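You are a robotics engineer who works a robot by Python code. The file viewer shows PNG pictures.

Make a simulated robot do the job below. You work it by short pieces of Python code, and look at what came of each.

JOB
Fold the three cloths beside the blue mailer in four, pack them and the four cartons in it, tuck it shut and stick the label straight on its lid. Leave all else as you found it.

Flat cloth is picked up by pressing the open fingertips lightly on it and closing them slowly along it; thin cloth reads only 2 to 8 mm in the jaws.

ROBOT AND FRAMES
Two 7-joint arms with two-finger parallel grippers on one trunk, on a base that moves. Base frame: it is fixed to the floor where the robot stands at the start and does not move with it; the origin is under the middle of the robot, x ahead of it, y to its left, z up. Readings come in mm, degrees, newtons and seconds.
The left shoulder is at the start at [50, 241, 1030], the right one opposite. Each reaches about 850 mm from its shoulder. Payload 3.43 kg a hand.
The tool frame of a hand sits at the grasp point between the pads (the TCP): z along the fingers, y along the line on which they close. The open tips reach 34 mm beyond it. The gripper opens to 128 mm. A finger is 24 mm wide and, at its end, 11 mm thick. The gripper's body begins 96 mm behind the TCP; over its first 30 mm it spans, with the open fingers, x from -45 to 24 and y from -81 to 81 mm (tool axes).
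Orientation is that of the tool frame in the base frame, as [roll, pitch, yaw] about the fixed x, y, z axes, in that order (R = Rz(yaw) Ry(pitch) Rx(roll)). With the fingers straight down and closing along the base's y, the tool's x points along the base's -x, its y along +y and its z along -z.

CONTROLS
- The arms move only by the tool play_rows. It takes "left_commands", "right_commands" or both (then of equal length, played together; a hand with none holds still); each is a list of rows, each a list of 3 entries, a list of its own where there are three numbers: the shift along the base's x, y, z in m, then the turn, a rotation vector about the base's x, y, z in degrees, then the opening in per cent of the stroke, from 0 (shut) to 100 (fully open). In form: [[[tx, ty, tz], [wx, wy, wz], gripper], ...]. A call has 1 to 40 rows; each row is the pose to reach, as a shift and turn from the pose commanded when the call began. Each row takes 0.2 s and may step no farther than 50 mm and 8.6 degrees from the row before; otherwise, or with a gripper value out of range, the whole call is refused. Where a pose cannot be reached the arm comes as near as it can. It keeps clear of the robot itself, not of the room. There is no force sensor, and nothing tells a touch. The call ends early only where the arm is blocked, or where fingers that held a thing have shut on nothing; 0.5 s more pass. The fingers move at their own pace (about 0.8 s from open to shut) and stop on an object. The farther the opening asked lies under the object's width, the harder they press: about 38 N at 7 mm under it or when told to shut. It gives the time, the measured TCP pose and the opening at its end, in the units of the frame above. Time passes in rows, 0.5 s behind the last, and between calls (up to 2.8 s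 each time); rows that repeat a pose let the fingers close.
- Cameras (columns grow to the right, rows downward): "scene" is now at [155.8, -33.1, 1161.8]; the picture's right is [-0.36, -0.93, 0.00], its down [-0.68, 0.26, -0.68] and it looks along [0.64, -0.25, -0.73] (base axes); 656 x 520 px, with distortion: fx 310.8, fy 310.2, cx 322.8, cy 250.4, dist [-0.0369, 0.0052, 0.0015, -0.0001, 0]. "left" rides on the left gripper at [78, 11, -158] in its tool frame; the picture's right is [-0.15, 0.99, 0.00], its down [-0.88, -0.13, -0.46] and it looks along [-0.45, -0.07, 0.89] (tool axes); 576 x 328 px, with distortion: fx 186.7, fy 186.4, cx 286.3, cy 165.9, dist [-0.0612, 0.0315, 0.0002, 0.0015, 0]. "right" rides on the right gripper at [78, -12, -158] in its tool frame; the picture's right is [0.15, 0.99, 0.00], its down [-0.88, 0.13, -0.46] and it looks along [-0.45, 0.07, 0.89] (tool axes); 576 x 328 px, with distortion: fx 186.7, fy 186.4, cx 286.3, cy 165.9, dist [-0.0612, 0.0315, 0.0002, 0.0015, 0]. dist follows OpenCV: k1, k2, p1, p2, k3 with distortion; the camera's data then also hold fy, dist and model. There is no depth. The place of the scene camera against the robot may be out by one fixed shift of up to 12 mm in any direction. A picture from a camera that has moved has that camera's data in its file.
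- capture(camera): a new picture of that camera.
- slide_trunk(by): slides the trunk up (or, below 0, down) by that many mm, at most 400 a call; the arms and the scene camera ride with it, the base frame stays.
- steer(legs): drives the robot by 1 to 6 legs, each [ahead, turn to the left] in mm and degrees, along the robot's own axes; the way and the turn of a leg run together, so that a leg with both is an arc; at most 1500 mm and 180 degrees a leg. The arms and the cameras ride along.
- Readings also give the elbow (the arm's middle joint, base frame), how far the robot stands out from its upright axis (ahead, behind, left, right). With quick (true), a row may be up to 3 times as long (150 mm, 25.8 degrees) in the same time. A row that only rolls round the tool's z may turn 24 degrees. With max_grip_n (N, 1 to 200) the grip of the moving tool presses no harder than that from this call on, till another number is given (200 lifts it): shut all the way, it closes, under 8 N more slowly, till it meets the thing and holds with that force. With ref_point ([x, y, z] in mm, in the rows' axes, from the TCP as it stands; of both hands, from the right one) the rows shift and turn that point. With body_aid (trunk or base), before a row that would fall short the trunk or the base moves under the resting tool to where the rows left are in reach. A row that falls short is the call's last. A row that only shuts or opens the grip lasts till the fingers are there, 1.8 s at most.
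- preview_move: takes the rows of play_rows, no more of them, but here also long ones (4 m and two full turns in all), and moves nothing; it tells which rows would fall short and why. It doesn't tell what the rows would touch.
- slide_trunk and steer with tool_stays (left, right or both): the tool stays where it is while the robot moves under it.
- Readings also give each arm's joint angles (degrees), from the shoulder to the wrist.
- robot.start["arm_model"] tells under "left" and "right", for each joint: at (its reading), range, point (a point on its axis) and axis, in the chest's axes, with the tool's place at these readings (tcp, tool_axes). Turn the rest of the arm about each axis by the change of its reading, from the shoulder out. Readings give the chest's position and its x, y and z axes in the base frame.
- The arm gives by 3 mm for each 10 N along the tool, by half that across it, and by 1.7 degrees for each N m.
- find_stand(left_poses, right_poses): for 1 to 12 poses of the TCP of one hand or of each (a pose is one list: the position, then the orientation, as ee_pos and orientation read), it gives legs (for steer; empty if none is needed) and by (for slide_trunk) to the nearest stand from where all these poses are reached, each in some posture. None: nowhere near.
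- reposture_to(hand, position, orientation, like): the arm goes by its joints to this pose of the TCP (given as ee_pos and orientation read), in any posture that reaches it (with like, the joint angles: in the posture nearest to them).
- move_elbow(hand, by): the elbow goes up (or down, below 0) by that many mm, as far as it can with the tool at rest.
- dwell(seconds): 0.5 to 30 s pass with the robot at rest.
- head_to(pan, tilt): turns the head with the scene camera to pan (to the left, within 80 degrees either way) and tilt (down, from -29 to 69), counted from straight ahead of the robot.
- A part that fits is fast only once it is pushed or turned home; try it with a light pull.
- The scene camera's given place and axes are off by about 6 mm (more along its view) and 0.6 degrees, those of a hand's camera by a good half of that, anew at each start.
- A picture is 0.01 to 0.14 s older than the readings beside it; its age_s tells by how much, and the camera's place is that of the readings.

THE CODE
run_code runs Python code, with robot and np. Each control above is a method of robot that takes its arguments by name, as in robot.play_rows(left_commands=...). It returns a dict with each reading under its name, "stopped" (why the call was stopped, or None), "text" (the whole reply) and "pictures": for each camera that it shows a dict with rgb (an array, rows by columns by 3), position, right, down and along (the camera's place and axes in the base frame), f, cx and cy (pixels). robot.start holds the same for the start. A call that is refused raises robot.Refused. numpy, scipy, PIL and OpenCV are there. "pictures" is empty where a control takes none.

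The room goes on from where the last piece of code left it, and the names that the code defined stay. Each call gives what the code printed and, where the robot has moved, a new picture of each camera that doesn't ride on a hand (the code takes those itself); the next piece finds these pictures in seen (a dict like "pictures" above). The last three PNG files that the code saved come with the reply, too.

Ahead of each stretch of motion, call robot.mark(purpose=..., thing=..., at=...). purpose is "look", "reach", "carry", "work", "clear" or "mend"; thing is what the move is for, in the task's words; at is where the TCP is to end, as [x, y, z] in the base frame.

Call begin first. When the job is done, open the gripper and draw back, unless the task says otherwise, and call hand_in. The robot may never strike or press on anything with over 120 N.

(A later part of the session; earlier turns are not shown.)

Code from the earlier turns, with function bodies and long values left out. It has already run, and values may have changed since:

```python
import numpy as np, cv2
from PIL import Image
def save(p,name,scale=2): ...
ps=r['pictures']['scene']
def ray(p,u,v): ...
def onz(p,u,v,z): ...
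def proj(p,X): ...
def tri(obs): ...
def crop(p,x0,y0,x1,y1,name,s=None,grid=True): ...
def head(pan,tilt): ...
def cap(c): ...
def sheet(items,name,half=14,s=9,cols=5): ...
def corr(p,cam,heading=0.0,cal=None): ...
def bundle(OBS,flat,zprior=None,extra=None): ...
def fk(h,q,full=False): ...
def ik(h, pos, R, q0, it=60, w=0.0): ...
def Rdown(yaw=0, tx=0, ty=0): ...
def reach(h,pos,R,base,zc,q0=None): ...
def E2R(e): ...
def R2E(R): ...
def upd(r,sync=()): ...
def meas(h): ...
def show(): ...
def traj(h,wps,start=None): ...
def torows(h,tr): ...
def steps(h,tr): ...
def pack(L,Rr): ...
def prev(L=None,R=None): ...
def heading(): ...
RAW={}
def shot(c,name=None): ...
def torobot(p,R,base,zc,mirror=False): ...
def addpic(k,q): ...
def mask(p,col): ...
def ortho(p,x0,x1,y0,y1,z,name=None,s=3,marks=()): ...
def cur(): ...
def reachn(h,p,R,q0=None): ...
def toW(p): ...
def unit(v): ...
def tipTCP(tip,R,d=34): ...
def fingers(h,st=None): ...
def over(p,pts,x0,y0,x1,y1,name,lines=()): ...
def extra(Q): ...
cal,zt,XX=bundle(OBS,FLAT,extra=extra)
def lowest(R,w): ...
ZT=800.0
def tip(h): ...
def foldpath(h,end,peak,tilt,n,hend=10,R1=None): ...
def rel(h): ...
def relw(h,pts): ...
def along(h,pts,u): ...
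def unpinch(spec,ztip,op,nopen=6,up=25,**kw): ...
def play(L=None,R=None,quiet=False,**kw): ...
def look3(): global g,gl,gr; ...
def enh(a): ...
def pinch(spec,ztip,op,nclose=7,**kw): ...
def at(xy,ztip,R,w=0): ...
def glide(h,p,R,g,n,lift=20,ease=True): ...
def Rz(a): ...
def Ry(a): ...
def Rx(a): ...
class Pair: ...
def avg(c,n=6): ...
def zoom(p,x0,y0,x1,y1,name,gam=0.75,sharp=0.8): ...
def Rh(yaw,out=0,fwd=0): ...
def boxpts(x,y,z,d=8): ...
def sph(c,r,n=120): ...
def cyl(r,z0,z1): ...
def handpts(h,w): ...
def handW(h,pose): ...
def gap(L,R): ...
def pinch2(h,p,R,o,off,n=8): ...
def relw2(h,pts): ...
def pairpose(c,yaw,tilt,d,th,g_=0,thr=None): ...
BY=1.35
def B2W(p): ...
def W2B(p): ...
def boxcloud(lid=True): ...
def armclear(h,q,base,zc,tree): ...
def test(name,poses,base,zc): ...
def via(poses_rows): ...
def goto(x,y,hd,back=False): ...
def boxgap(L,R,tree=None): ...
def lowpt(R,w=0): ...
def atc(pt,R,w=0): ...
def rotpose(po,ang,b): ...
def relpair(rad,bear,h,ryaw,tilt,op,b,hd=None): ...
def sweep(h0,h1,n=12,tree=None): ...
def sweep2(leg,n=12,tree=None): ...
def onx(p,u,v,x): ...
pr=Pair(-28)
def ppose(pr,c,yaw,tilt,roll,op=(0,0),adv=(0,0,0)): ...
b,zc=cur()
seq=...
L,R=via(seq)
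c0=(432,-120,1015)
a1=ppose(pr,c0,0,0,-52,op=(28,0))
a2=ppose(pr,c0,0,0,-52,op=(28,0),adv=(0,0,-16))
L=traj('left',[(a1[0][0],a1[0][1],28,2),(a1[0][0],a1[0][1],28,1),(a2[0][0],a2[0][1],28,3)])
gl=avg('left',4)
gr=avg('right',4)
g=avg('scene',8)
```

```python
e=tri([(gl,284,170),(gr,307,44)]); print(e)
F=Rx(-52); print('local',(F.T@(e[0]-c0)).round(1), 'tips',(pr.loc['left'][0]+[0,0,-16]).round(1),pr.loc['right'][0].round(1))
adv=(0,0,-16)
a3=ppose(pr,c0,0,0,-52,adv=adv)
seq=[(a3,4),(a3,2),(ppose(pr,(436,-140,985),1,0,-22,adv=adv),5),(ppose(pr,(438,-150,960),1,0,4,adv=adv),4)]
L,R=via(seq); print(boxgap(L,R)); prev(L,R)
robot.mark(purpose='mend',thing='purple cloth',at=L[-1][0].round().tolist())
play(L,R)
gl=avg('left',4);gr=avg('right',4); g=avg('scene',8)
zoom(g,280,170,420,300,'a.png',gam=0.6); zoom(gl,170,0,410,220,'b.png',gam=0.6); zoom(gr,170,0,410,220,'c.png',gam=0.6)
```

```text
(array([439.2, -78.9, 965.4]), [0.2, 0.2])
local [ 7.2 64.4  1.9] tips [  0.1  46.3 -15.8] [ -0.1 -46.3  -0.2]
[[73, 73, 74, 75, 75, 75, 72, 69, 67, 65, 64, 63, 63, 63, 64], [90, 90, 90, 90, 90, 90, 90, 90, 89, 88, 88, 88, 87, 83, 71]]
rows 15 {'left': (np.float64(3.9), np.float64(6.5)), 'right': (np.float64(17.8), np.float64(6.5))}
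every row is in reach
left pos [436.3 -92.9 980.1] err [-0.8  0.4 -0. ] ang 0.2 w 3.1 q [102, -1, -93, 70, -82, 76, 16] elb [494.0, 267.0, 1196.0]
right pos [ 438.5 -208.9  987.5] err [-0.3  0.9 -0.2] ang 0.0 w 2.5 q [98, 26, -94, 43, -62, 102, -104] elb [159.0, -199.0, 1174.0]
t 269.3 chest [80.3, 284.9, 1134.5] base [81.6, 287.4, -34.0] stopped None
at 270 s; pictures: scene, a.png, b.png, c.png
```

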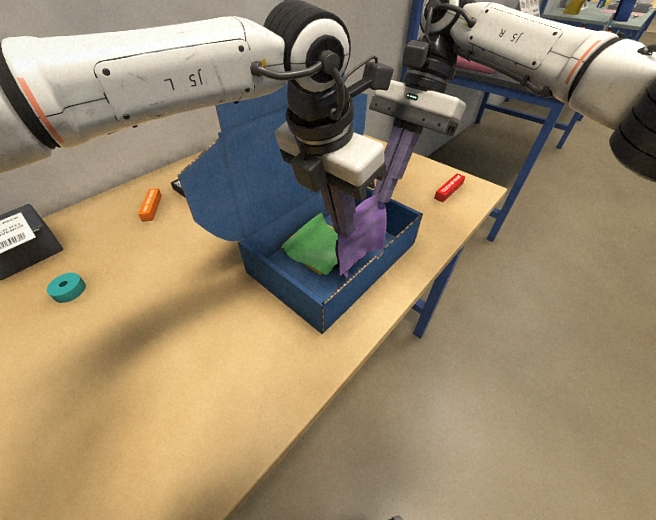

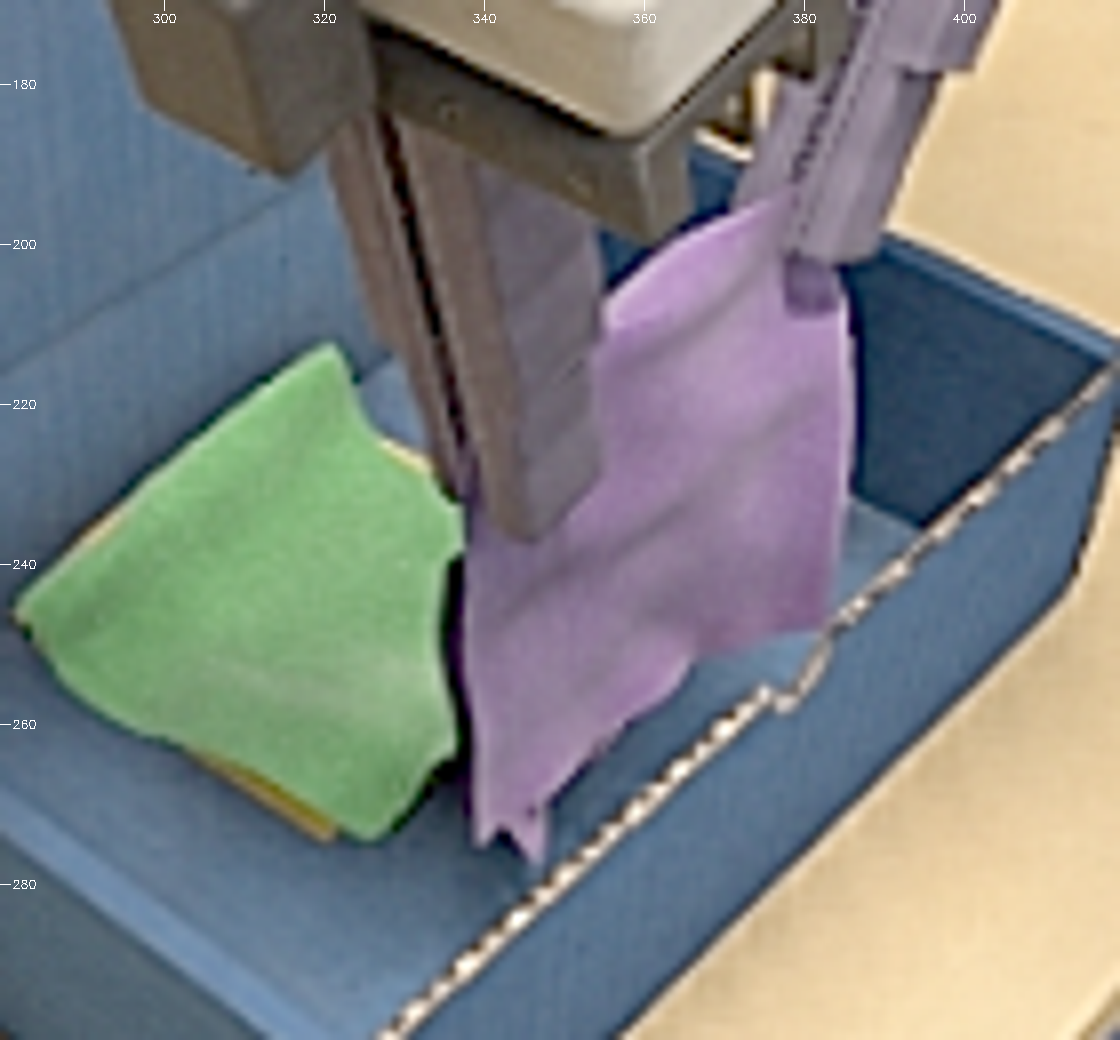

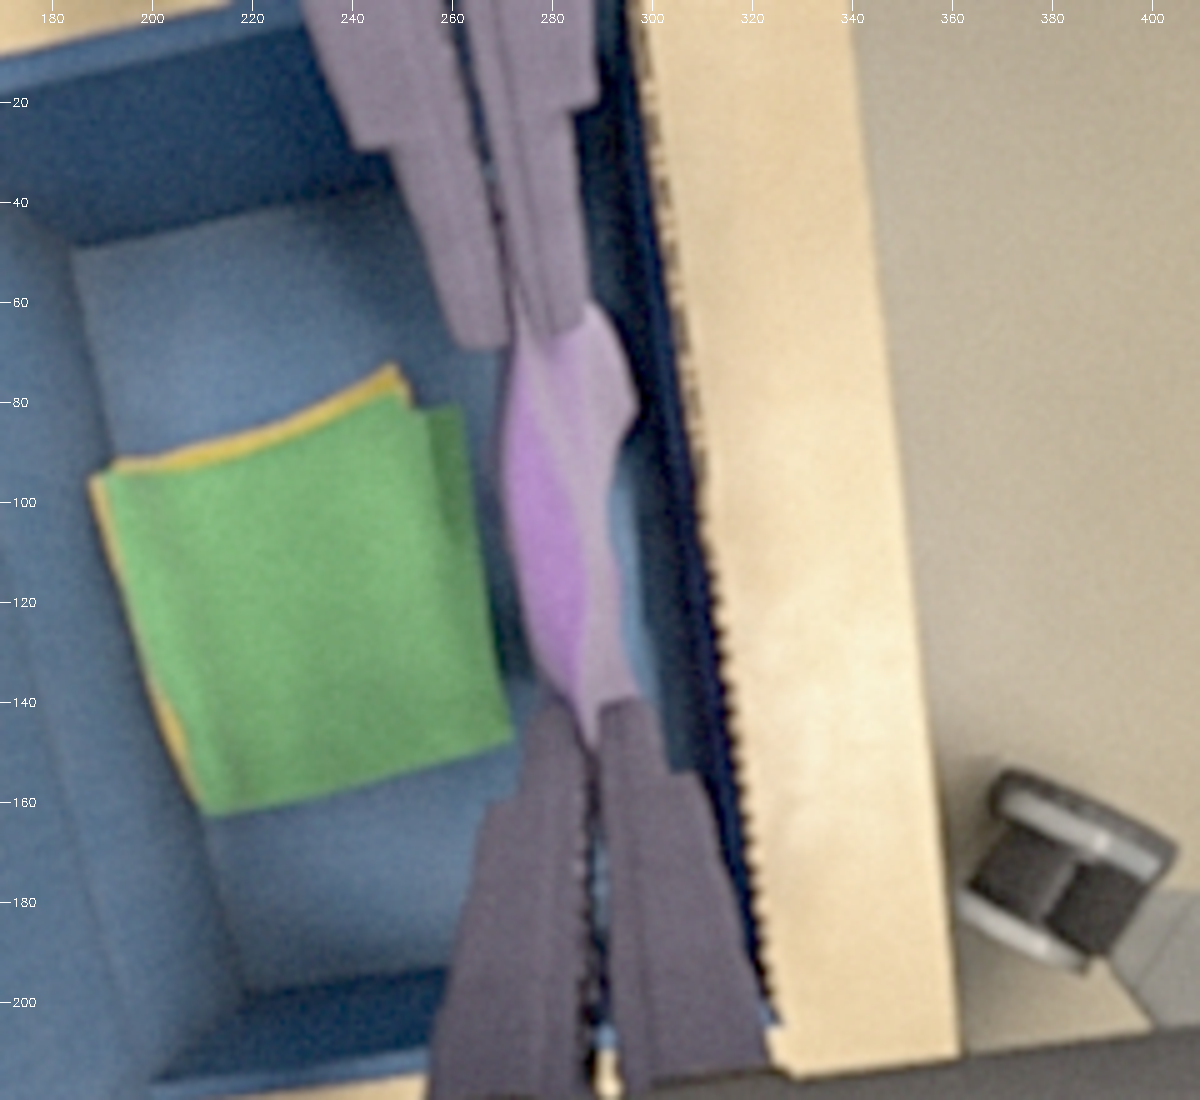

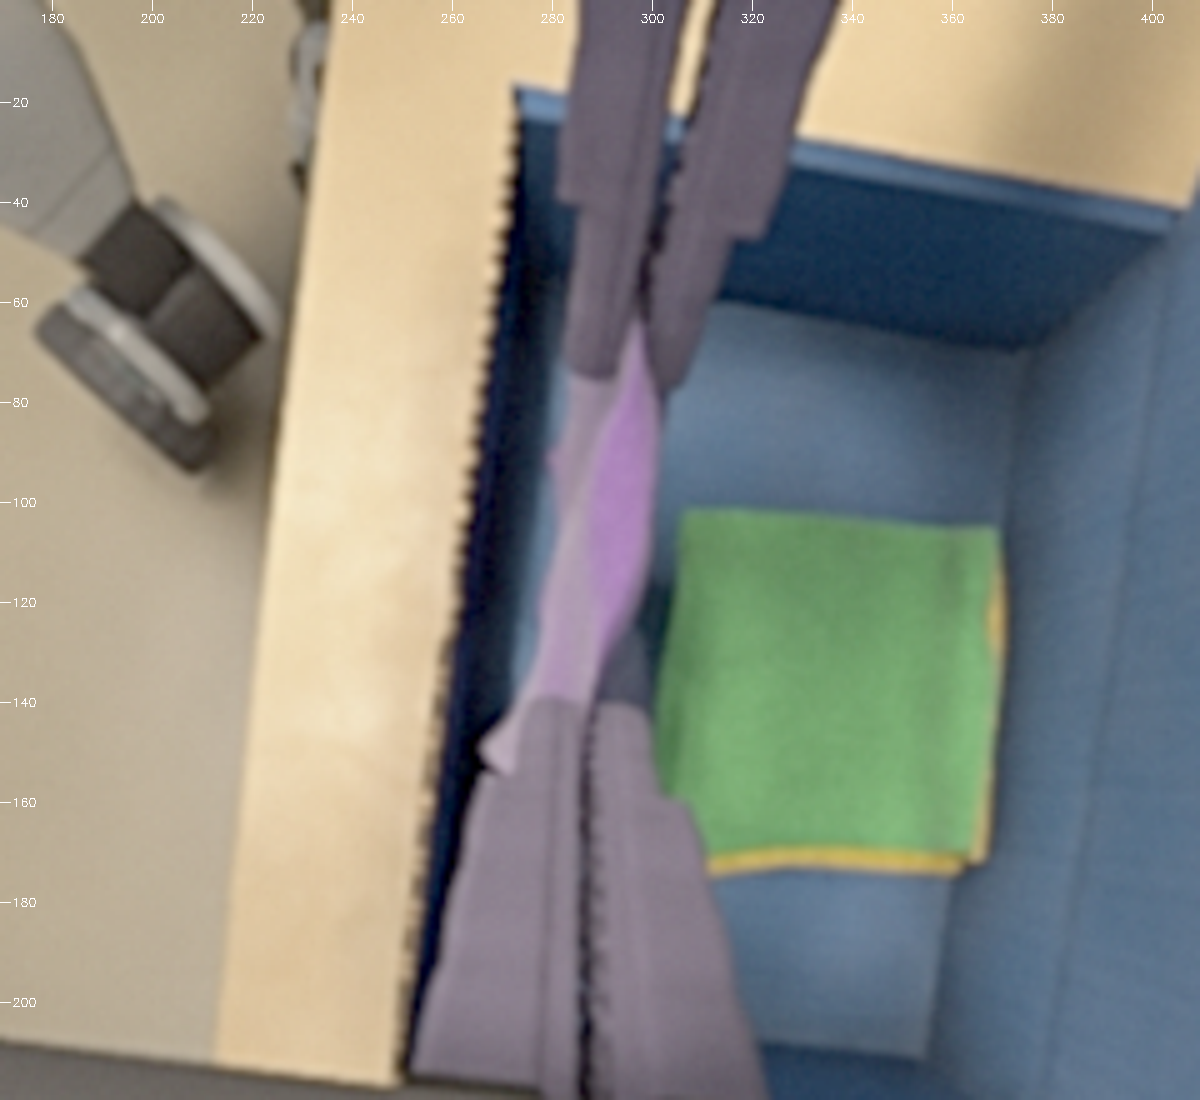

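```python
print([onx(g,*uv,440).tolist() for uv in((340,275),(347,277),(383,248))])
W=[(432,-144,134,3,4,2),(441,-145,117,3,4,2),(466,-149,105,0,4,2),(497,-154,88,-8,5,2),(526,-159,75,-16,6,2),(547,-162,58,-23,7,2),(556,-163,42,-28,7,2)]
seq=[(ppose(pr,(x,y,ZT+h_),1,t_,ro,adv=adv),n) for x,y,h_,t_,ro,n in W]
L,R=via(seq); print(boxgap(L,R)); prev(L,R)
robot.mark(purpose='mend',thing='purple cloth',at=L[-1][0].round().tolist())
play(L,R)
gl=avg('left',6);gr=avg('right',6);g=avg('scene',10)
zoom(g,280,215,375,285,'a.png',gam=0.6)
ortho(gl,420,620,-260,-60,825,'b.png',s=4);ortho(gr,420,620,-260,-60,825,'c.png',s=4)
```

```text
[[440.0, -102.5, 842.7], [440.0, -124.3, 818.2], [440.0, -242.1, 812.0]]
[[49, 38, 32, 31, 39, 52, 49, 41, 35, 30, 26, 26, 26, 28], [56, 45, 38, 35, 41, 52, 50, 42, 34, 28, 22, 20, 19, 8]]
rows 14 {'left': (np.float64(16.6), np.float64(4.0)), 'right': (np.float64(16.9), np.float64(4.0))}
every row is in reach
left pos [ 543.9 -107.6  863. ] err [-0.4  0.   0.6] ang 0.2 w 3.1 q [94, -10, -112, 60, -106, 68, 19] elb [468.0, 231.0, 1151.0]
right pos [ 545.  -224.1  863.6] err [-0.4  0.3  0. ] ang 0.3 w 2.5 q [81, 17, -85, 21, -57, 76, -134] elb [197.0, -168.0, 1088.0]
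t 273.7 chest [80.3, 284.8, 1134.1] base [81.6, 287.4, -34.0] stopped None
at 274 s; pictures: scene, a.png, b.png, c.png
```

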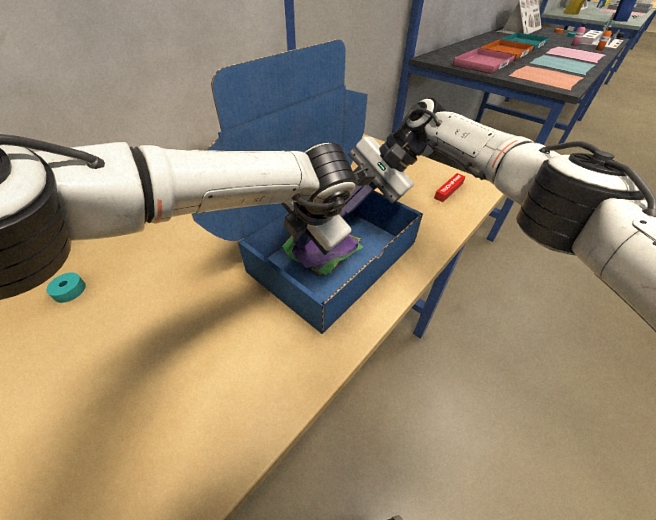

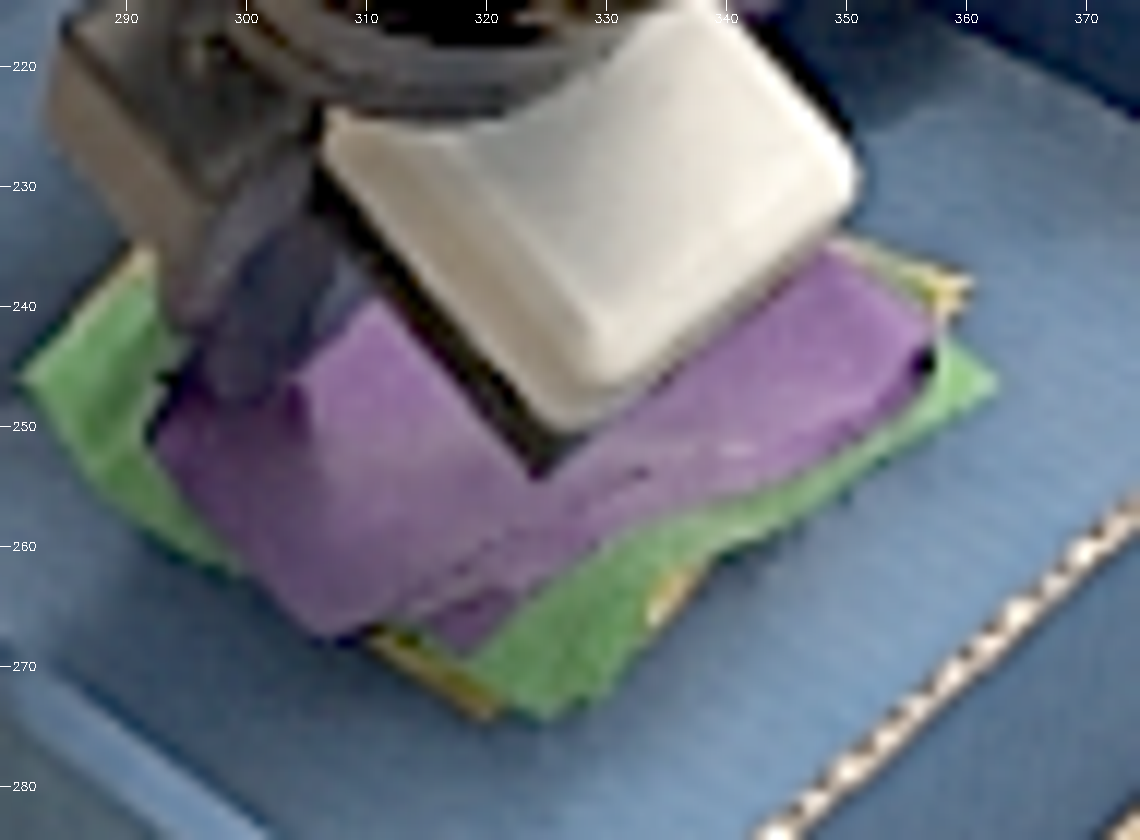

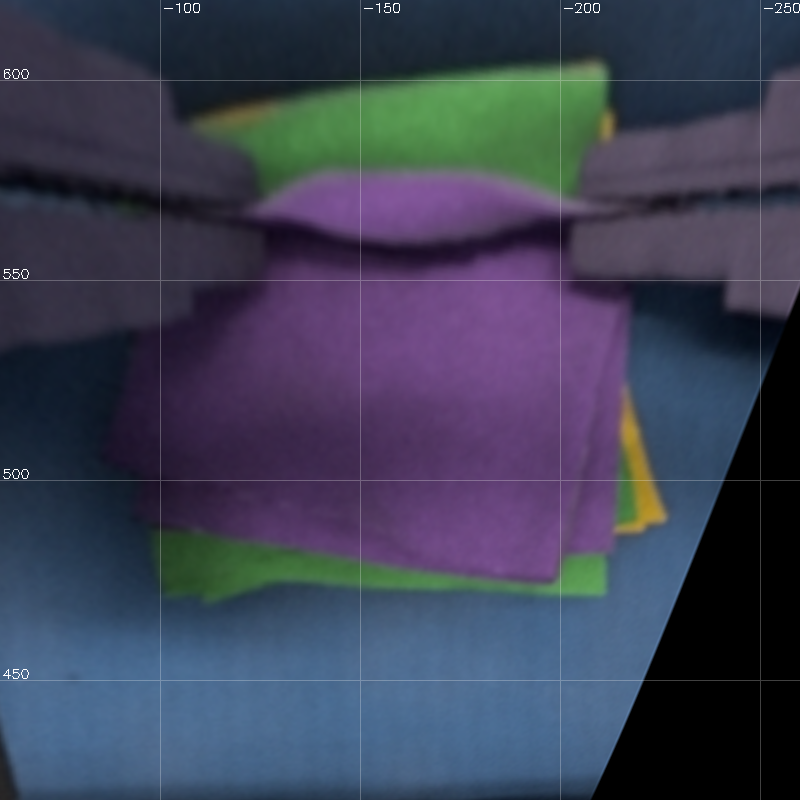

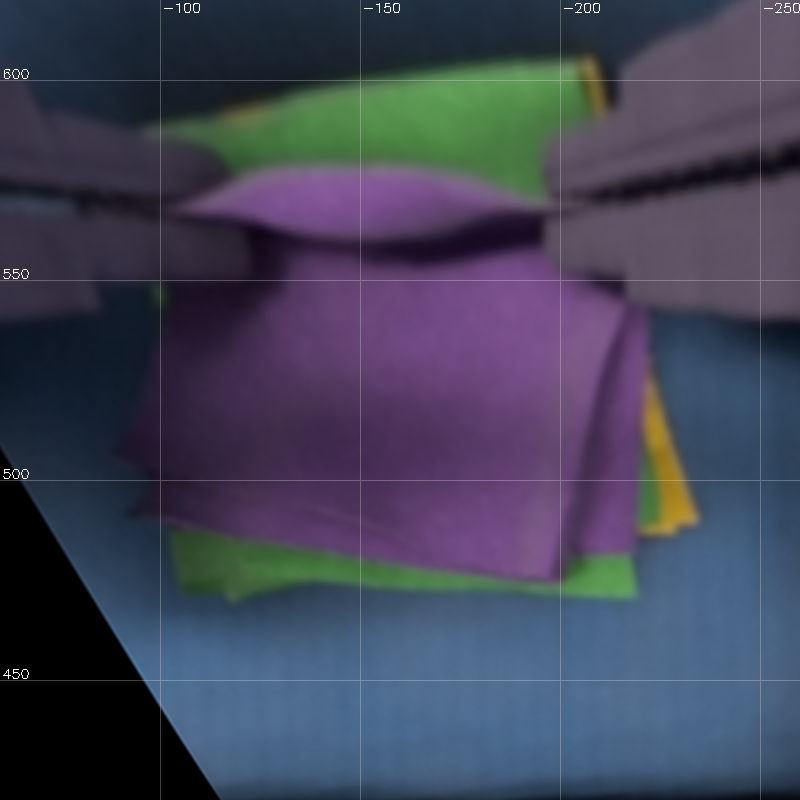

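```python
W=[(556,-162,42,-28,7,3,14),(565,-161,45,-32,6,2,14),(563,-160,62,-32,4,2,14),(505,-156,135,-20,0,4,22)]
seq=[(ppose(pr,(x,y,ZT+h_),1,t_,ro,op=(o,o),adv=adv),n) for x,y,h_,t_,ro,n,o in W]
L,R=via(seq); print(boxgap(L,R)); prev(L,R)
robot.mark(purpose='clear',thing='purple cloth',at=L[-1][0].round().tolist())
play(L,R)
gl=avg('left',6);gr=avg('right',6);g=avg('scene',10)
zoom(g,270,195,380,285,'a.png',gam=0.6)
ortho(gl,420,620,-260,-60,828,'b.png',s=4);ortho(gr,420,620,-260,-60,828,'c.png',s=4)
```

```text
[[27, 25, 23, 18, 13, 13, 14, 19, 30, 42, 56], [8, 8, 9, 7, 8, 15, 19, 25, 37, 49, 64]]
rows 11 {'left': (np.float64(30.7), np.float64(3.2)), 'right': (np.float64(32.3), np.float64(3.2))}
every row is in reach
left pos [498.8 -97.6 950.3] err [0.2 0.5 0.1] ang 0.2 w 23.1 q [104, -1, -104, 76, -99, 68, 22] elb [494.0, 270.0, 1204.0]
right pos [ 495.1 -213.9  965.4] err [0.2 0.  0.6] ang 0.2 w 22.1 q [96, 32, -94, 55, -62, 78, -108] elb [130.0, -218.0, 1159.0]
t 276.9 chest [80.2, 284.9, 1132.2] base [81.6, 287.4, -34.0] stopped None
at 277 s; pictures: scene, a.png, b.png, c.png
```

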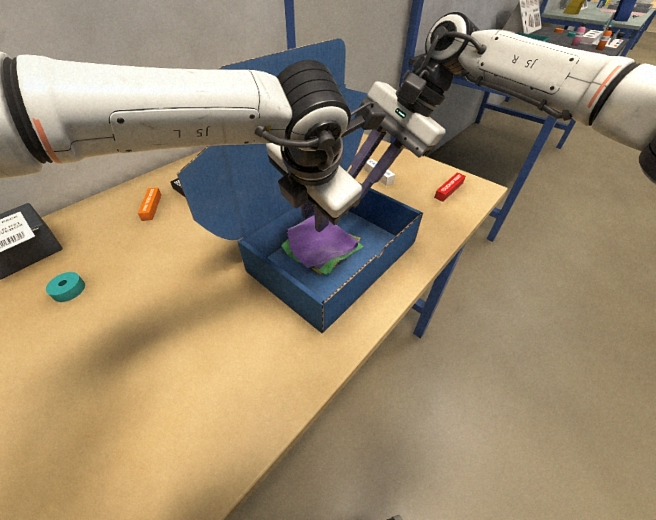

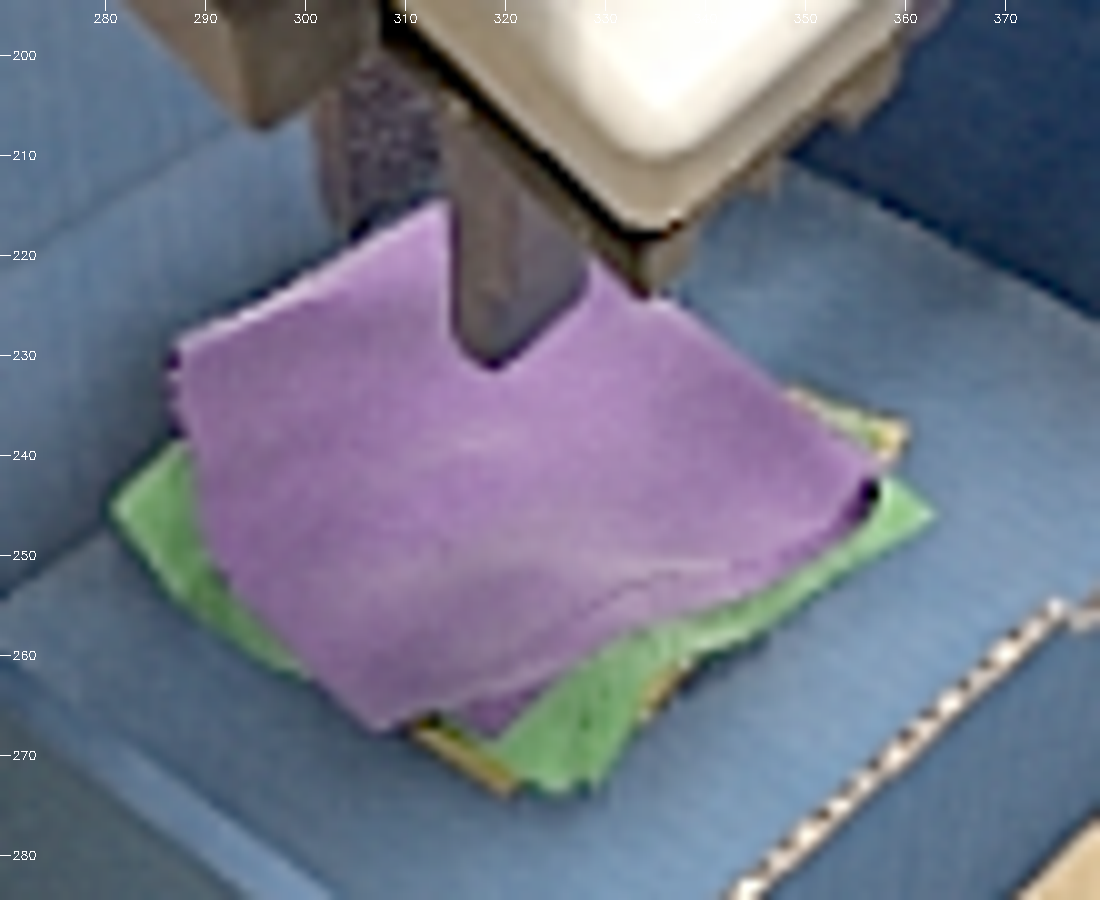

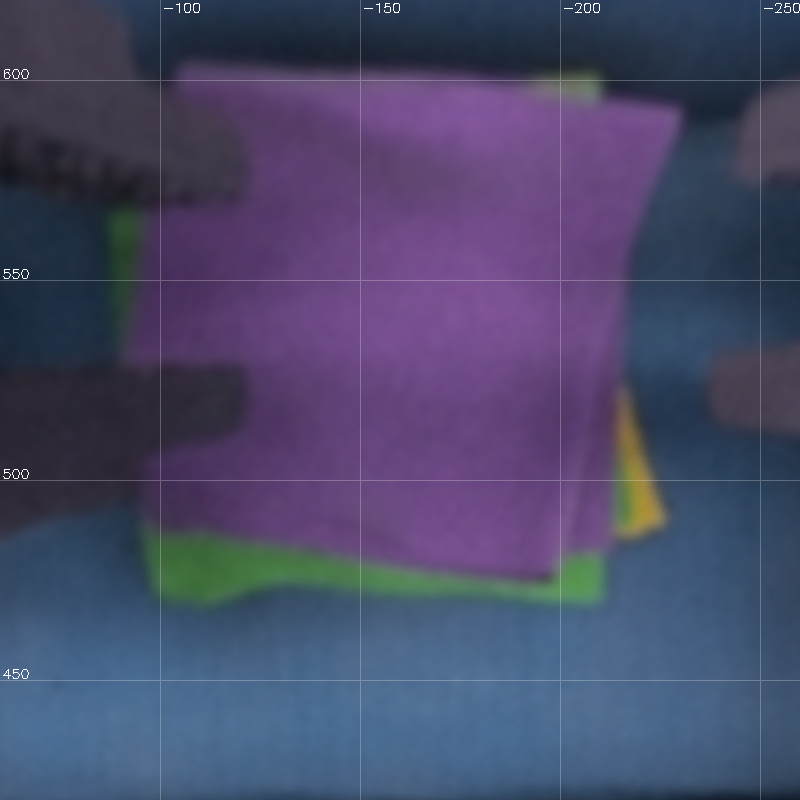

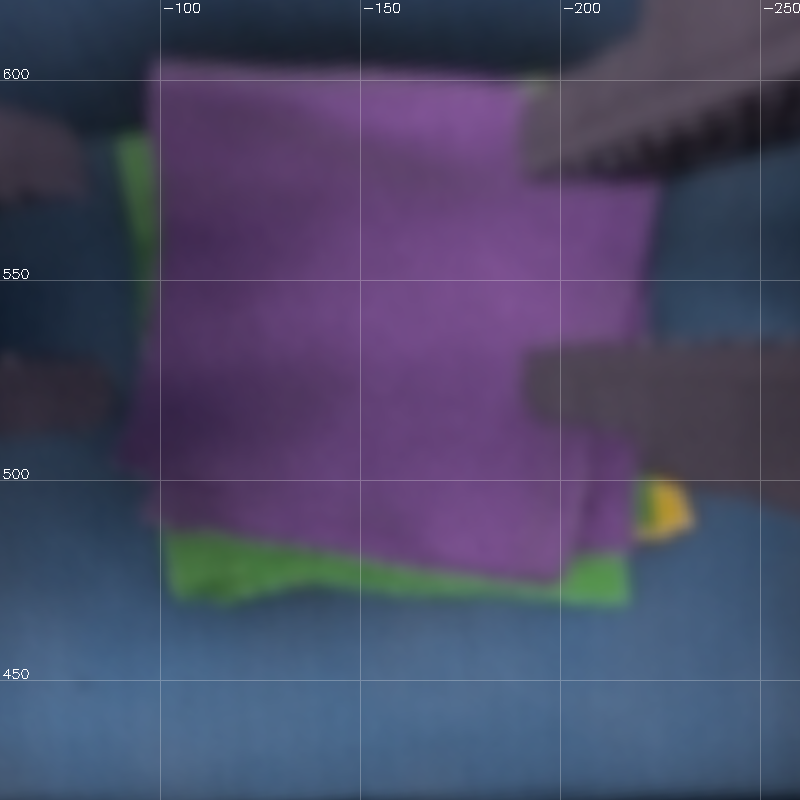

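```python
print(list(RAW.keys()))
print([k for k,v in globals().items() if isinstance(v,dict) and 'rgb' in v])
print(XX)
def planeview(p,o,u,v,ur,vr,name=None,s=3,grid=20):
    """picture of the plane o+a*u+b*v; a to the right, b up"""
    A=ur[0]+(np.arange(int((ur[1]-ur[0])*s))+.5)/s; B=vr[1]-(np.arange(int((vr[1]-vr[0])*s))+.5)/s
    Bm,Am=np.meshgrid(B,A,indexing='ij'); W=(np.array(o,float)+Am[...,None]*np.array(u,float)+Bm[...,None]*np.array(v,float)).reshape(-1,3)
    uv=np.array(proj(p,W),np.float32).reshape(*Am.shape,2)
    im=cv2.remap(p['rgb'],uv[...,0],uv[...,1],cv2.INTER_CUBIC); im=(255*(im/255.)**0.7).astype(np.uint8); ov=im.copy()
    for a in range(int(np.ceil(ur[0]/grid))*grid,int(ur[1]),grid):
        c=int((a-ur[0])*s);cv2.line(ov,(c,0),(c,im.shape[0]),(255,255,255),1)
    for b_ in range(int(np.ceil(vr[0]/grid))*grid,int(vr[1]),grid):
        r_=int((vr[1]-b_)*s);cv2.line(ov,(0,r_),(im.shape[1],r_),(255,255,255),1)
    im=cv2.addWeighted(im,0.8,ov,0.2,0)
    for a in range(int(np.ceil(ur[0]/grid/2))*grid*2,int(ur[1]),grid*2): cv2.putText(im,str(a),(int((a-ur[0])*s)+2,12),0,0.4,(255,255,0),1)
    for b_ in range(int(np.ceil(vr[0]/grid))*grid,int(vr[1]),grid): cv2.putText(im,str(b_),(2,int((vr[1]-b_)*s)-2),0,0.4,(255,255,0),1)
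    if name: Image.fromarray(im).save(name)
    return im
o=B2W(np.array([[201,0,86.]]))[0]; bu=-Rz(BY)[:,1]
p0=robot.start['pictures']['scene']
print(o)
```

```text
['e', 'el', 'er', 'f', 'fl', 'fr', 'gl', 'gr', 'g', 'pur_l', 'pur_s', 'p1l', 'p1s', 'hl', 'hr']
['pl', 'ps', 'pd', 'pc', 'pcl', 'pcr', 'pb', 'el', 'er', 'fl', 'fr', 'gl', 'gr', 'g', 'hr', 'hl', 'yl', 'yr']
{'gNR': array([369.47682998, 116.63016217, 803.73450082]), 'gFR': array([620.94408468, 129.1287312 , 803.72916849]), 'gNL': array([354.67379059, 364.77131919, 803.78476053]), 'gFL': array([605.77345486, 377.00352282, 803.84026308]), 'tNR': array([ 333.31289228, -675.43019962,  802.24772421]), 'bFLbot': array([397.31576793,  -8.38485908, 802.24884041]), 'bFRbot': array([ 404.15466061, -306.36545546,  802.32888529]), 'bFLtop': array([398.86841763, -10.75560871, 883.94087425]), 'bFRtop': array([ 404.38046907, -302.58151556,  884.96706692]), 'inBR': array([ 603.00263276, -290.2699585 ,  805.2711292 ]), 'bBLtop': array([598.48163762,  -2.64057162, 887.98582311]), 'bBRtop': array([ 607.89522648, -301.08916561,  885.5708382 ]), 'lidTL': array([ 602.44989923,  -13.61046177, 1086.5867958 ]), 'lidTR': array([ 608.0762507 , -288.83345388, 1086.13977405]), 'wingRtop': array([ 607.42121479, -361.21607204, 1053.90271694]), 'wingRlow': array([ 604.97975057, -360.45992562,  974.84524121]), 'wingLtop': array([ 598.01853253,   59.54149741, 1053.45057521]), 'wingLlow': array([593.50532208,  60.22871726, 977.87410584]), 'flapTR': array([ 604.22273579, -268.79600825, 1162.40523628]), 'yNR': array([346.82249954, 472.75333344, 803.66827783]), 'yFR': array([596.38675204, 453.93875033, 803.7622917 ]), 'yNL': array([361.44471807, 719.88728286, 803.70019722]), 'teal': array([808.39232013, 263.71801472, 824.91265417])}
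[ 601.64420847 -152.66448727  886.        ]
at 277 s; pictures: none, as the robot has not moved
```

```python
ims=[]
for k in ['e','f','pur_s','p1s','g']:
    p=RAW[k]; print(k,p['position'].round(),p['hd'])
    ims.append(cv2.resize(p['rgb'],(492,390)))
ims.append(cv2.resize(ps['rgb'],(492,390)))
Image.fromarray(np.vstack([np.hstack(ims[:3]),np.hstack(ims[3:])])).save('a.png')
import os; print(sorted(os.listdir('.')))
```

```text
e [ 177.  412. 1360.] -0.2864765102770745
f [ 177.  412. 1271.] -0.2864765102770745
pur_s [ 168.  472. 1267.] -0.2864765102770745
p1s [ 168.  472. 1266.] -0.2864765102770745
g [ 213.  184. 1274.] -33.86168738623328
['.link', '.mark', '.new', '.shown', 'a.png', 'b.png', 'body.png', 'box.png', 'c.png', 'card.png', 'd.png', 'fing.png', 'k1.png', 'k2.png', 'k3.png', 'l.png', 'lab.png', 'now.json', 'pics', 'printed.txt', 'r.png', 's.png']
at 277 s; pictures: a.png
```

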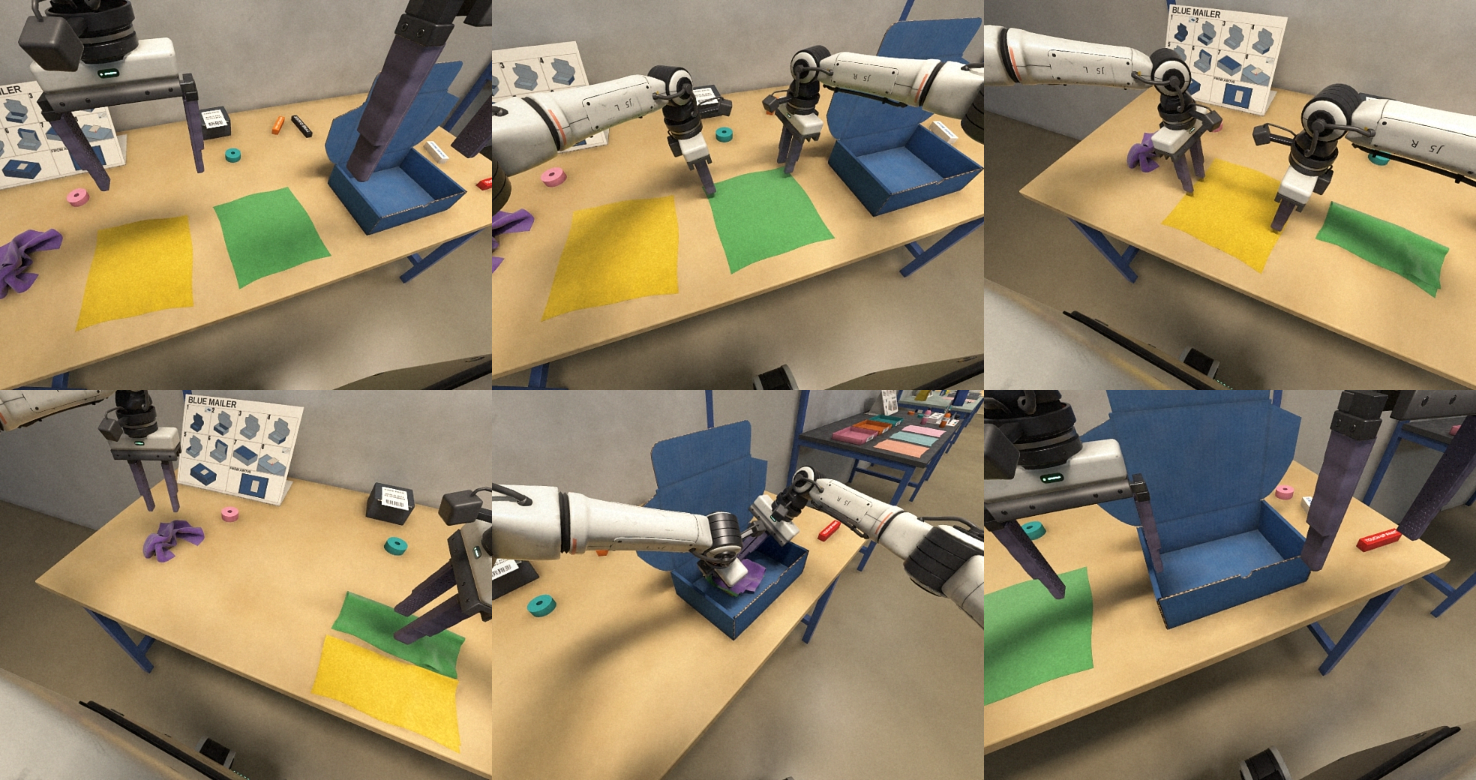

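```python
zoom(RAW['p1s'],228,0,410,150,'a.png',gam=1.0)
planeview(ps,o,bu,[0,0,1],(-230,230),(-20,290),'b.png',s=2.5)
planeview(g,o,bu,[0,0,1],(-230,230),(-20,290),'c.png',s=2.5)
```

```text
at 277 s; pictures: a.png, b.png, c.png
```

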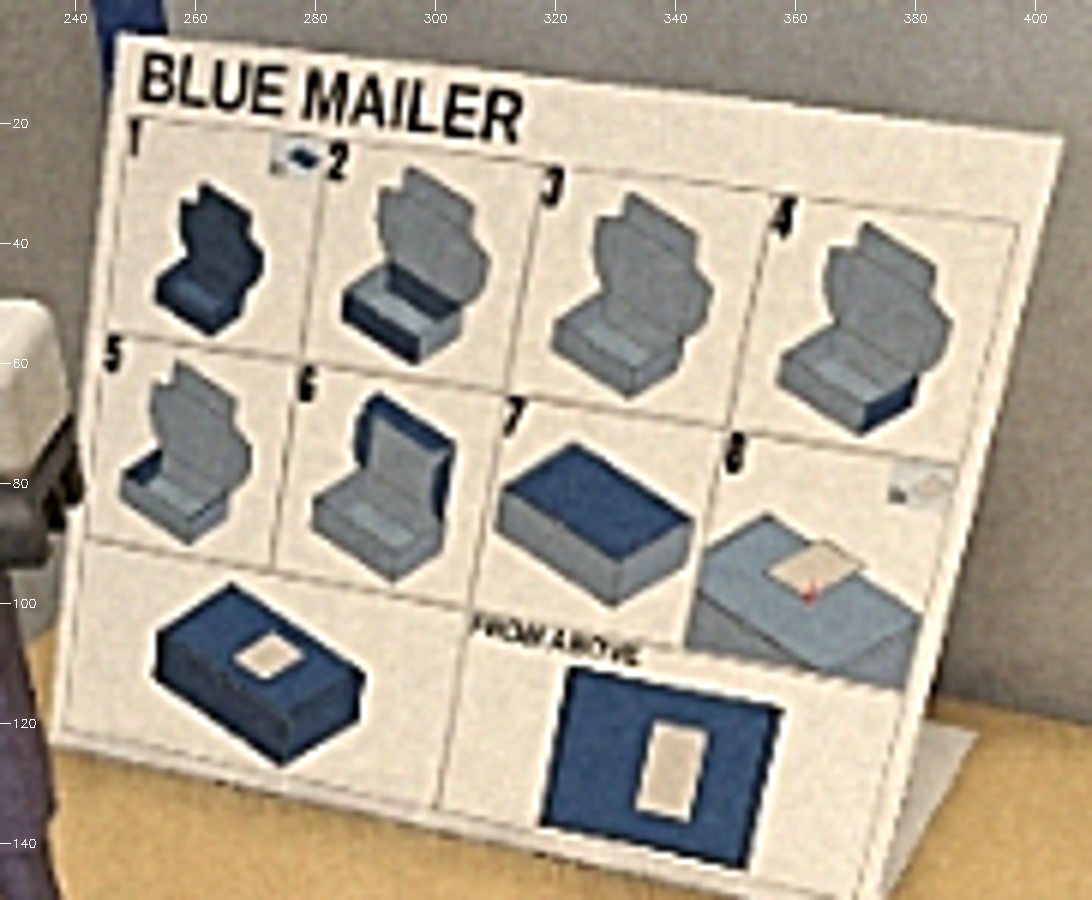

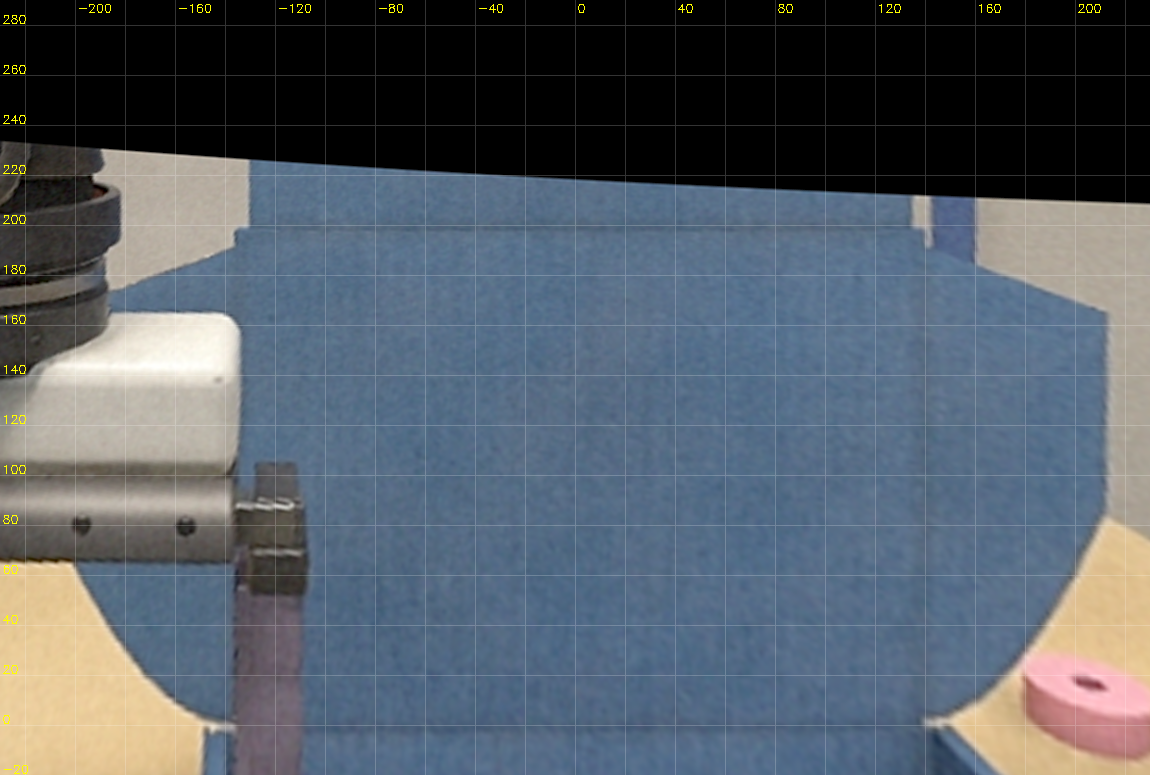

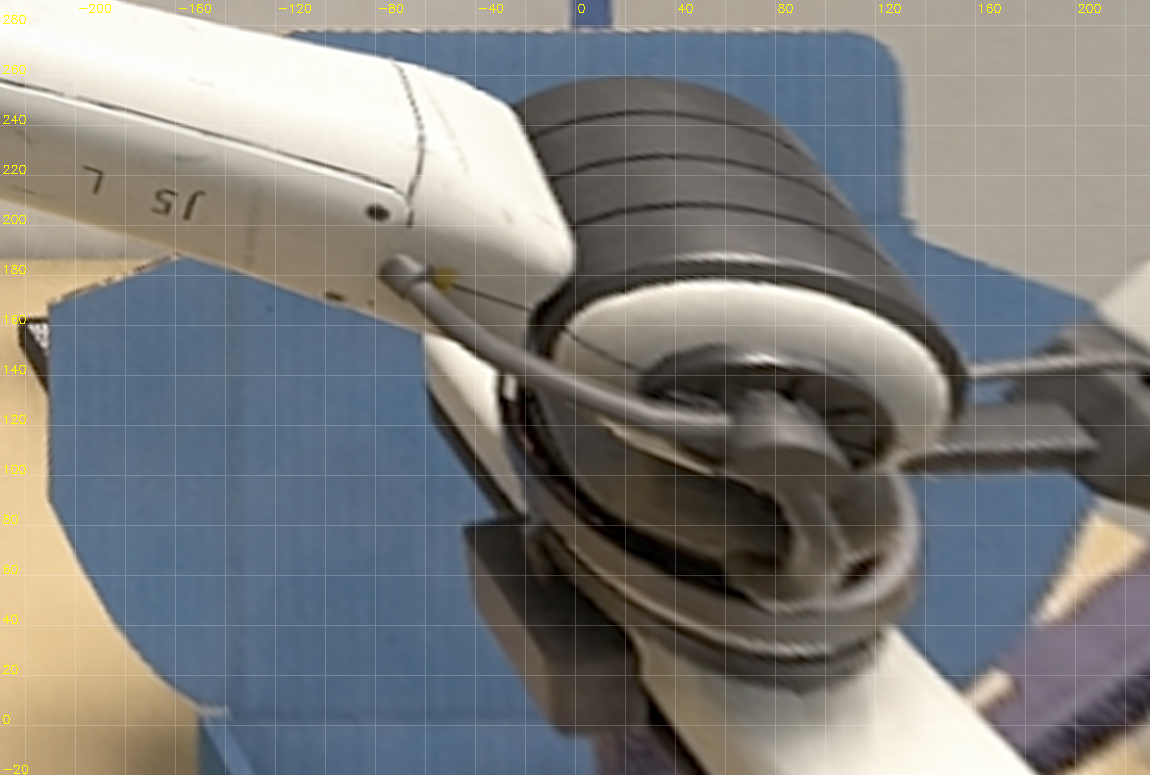

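```python
ortho(RAW['e'],820,1080,-160,130,822,'a.png',s=3.5)
ortho(RAW['p1s'],820,1080,-160,130,822,'b.png',s=3.5) if False else ortho(g,820,1080,-160,130,822,'b.png',s=3.5)
ortho(g,380,760,-680,-400,822,'c.png',s=2.8)
```

```text
at 277 s; pictures: a.png, b.png, c.png
```

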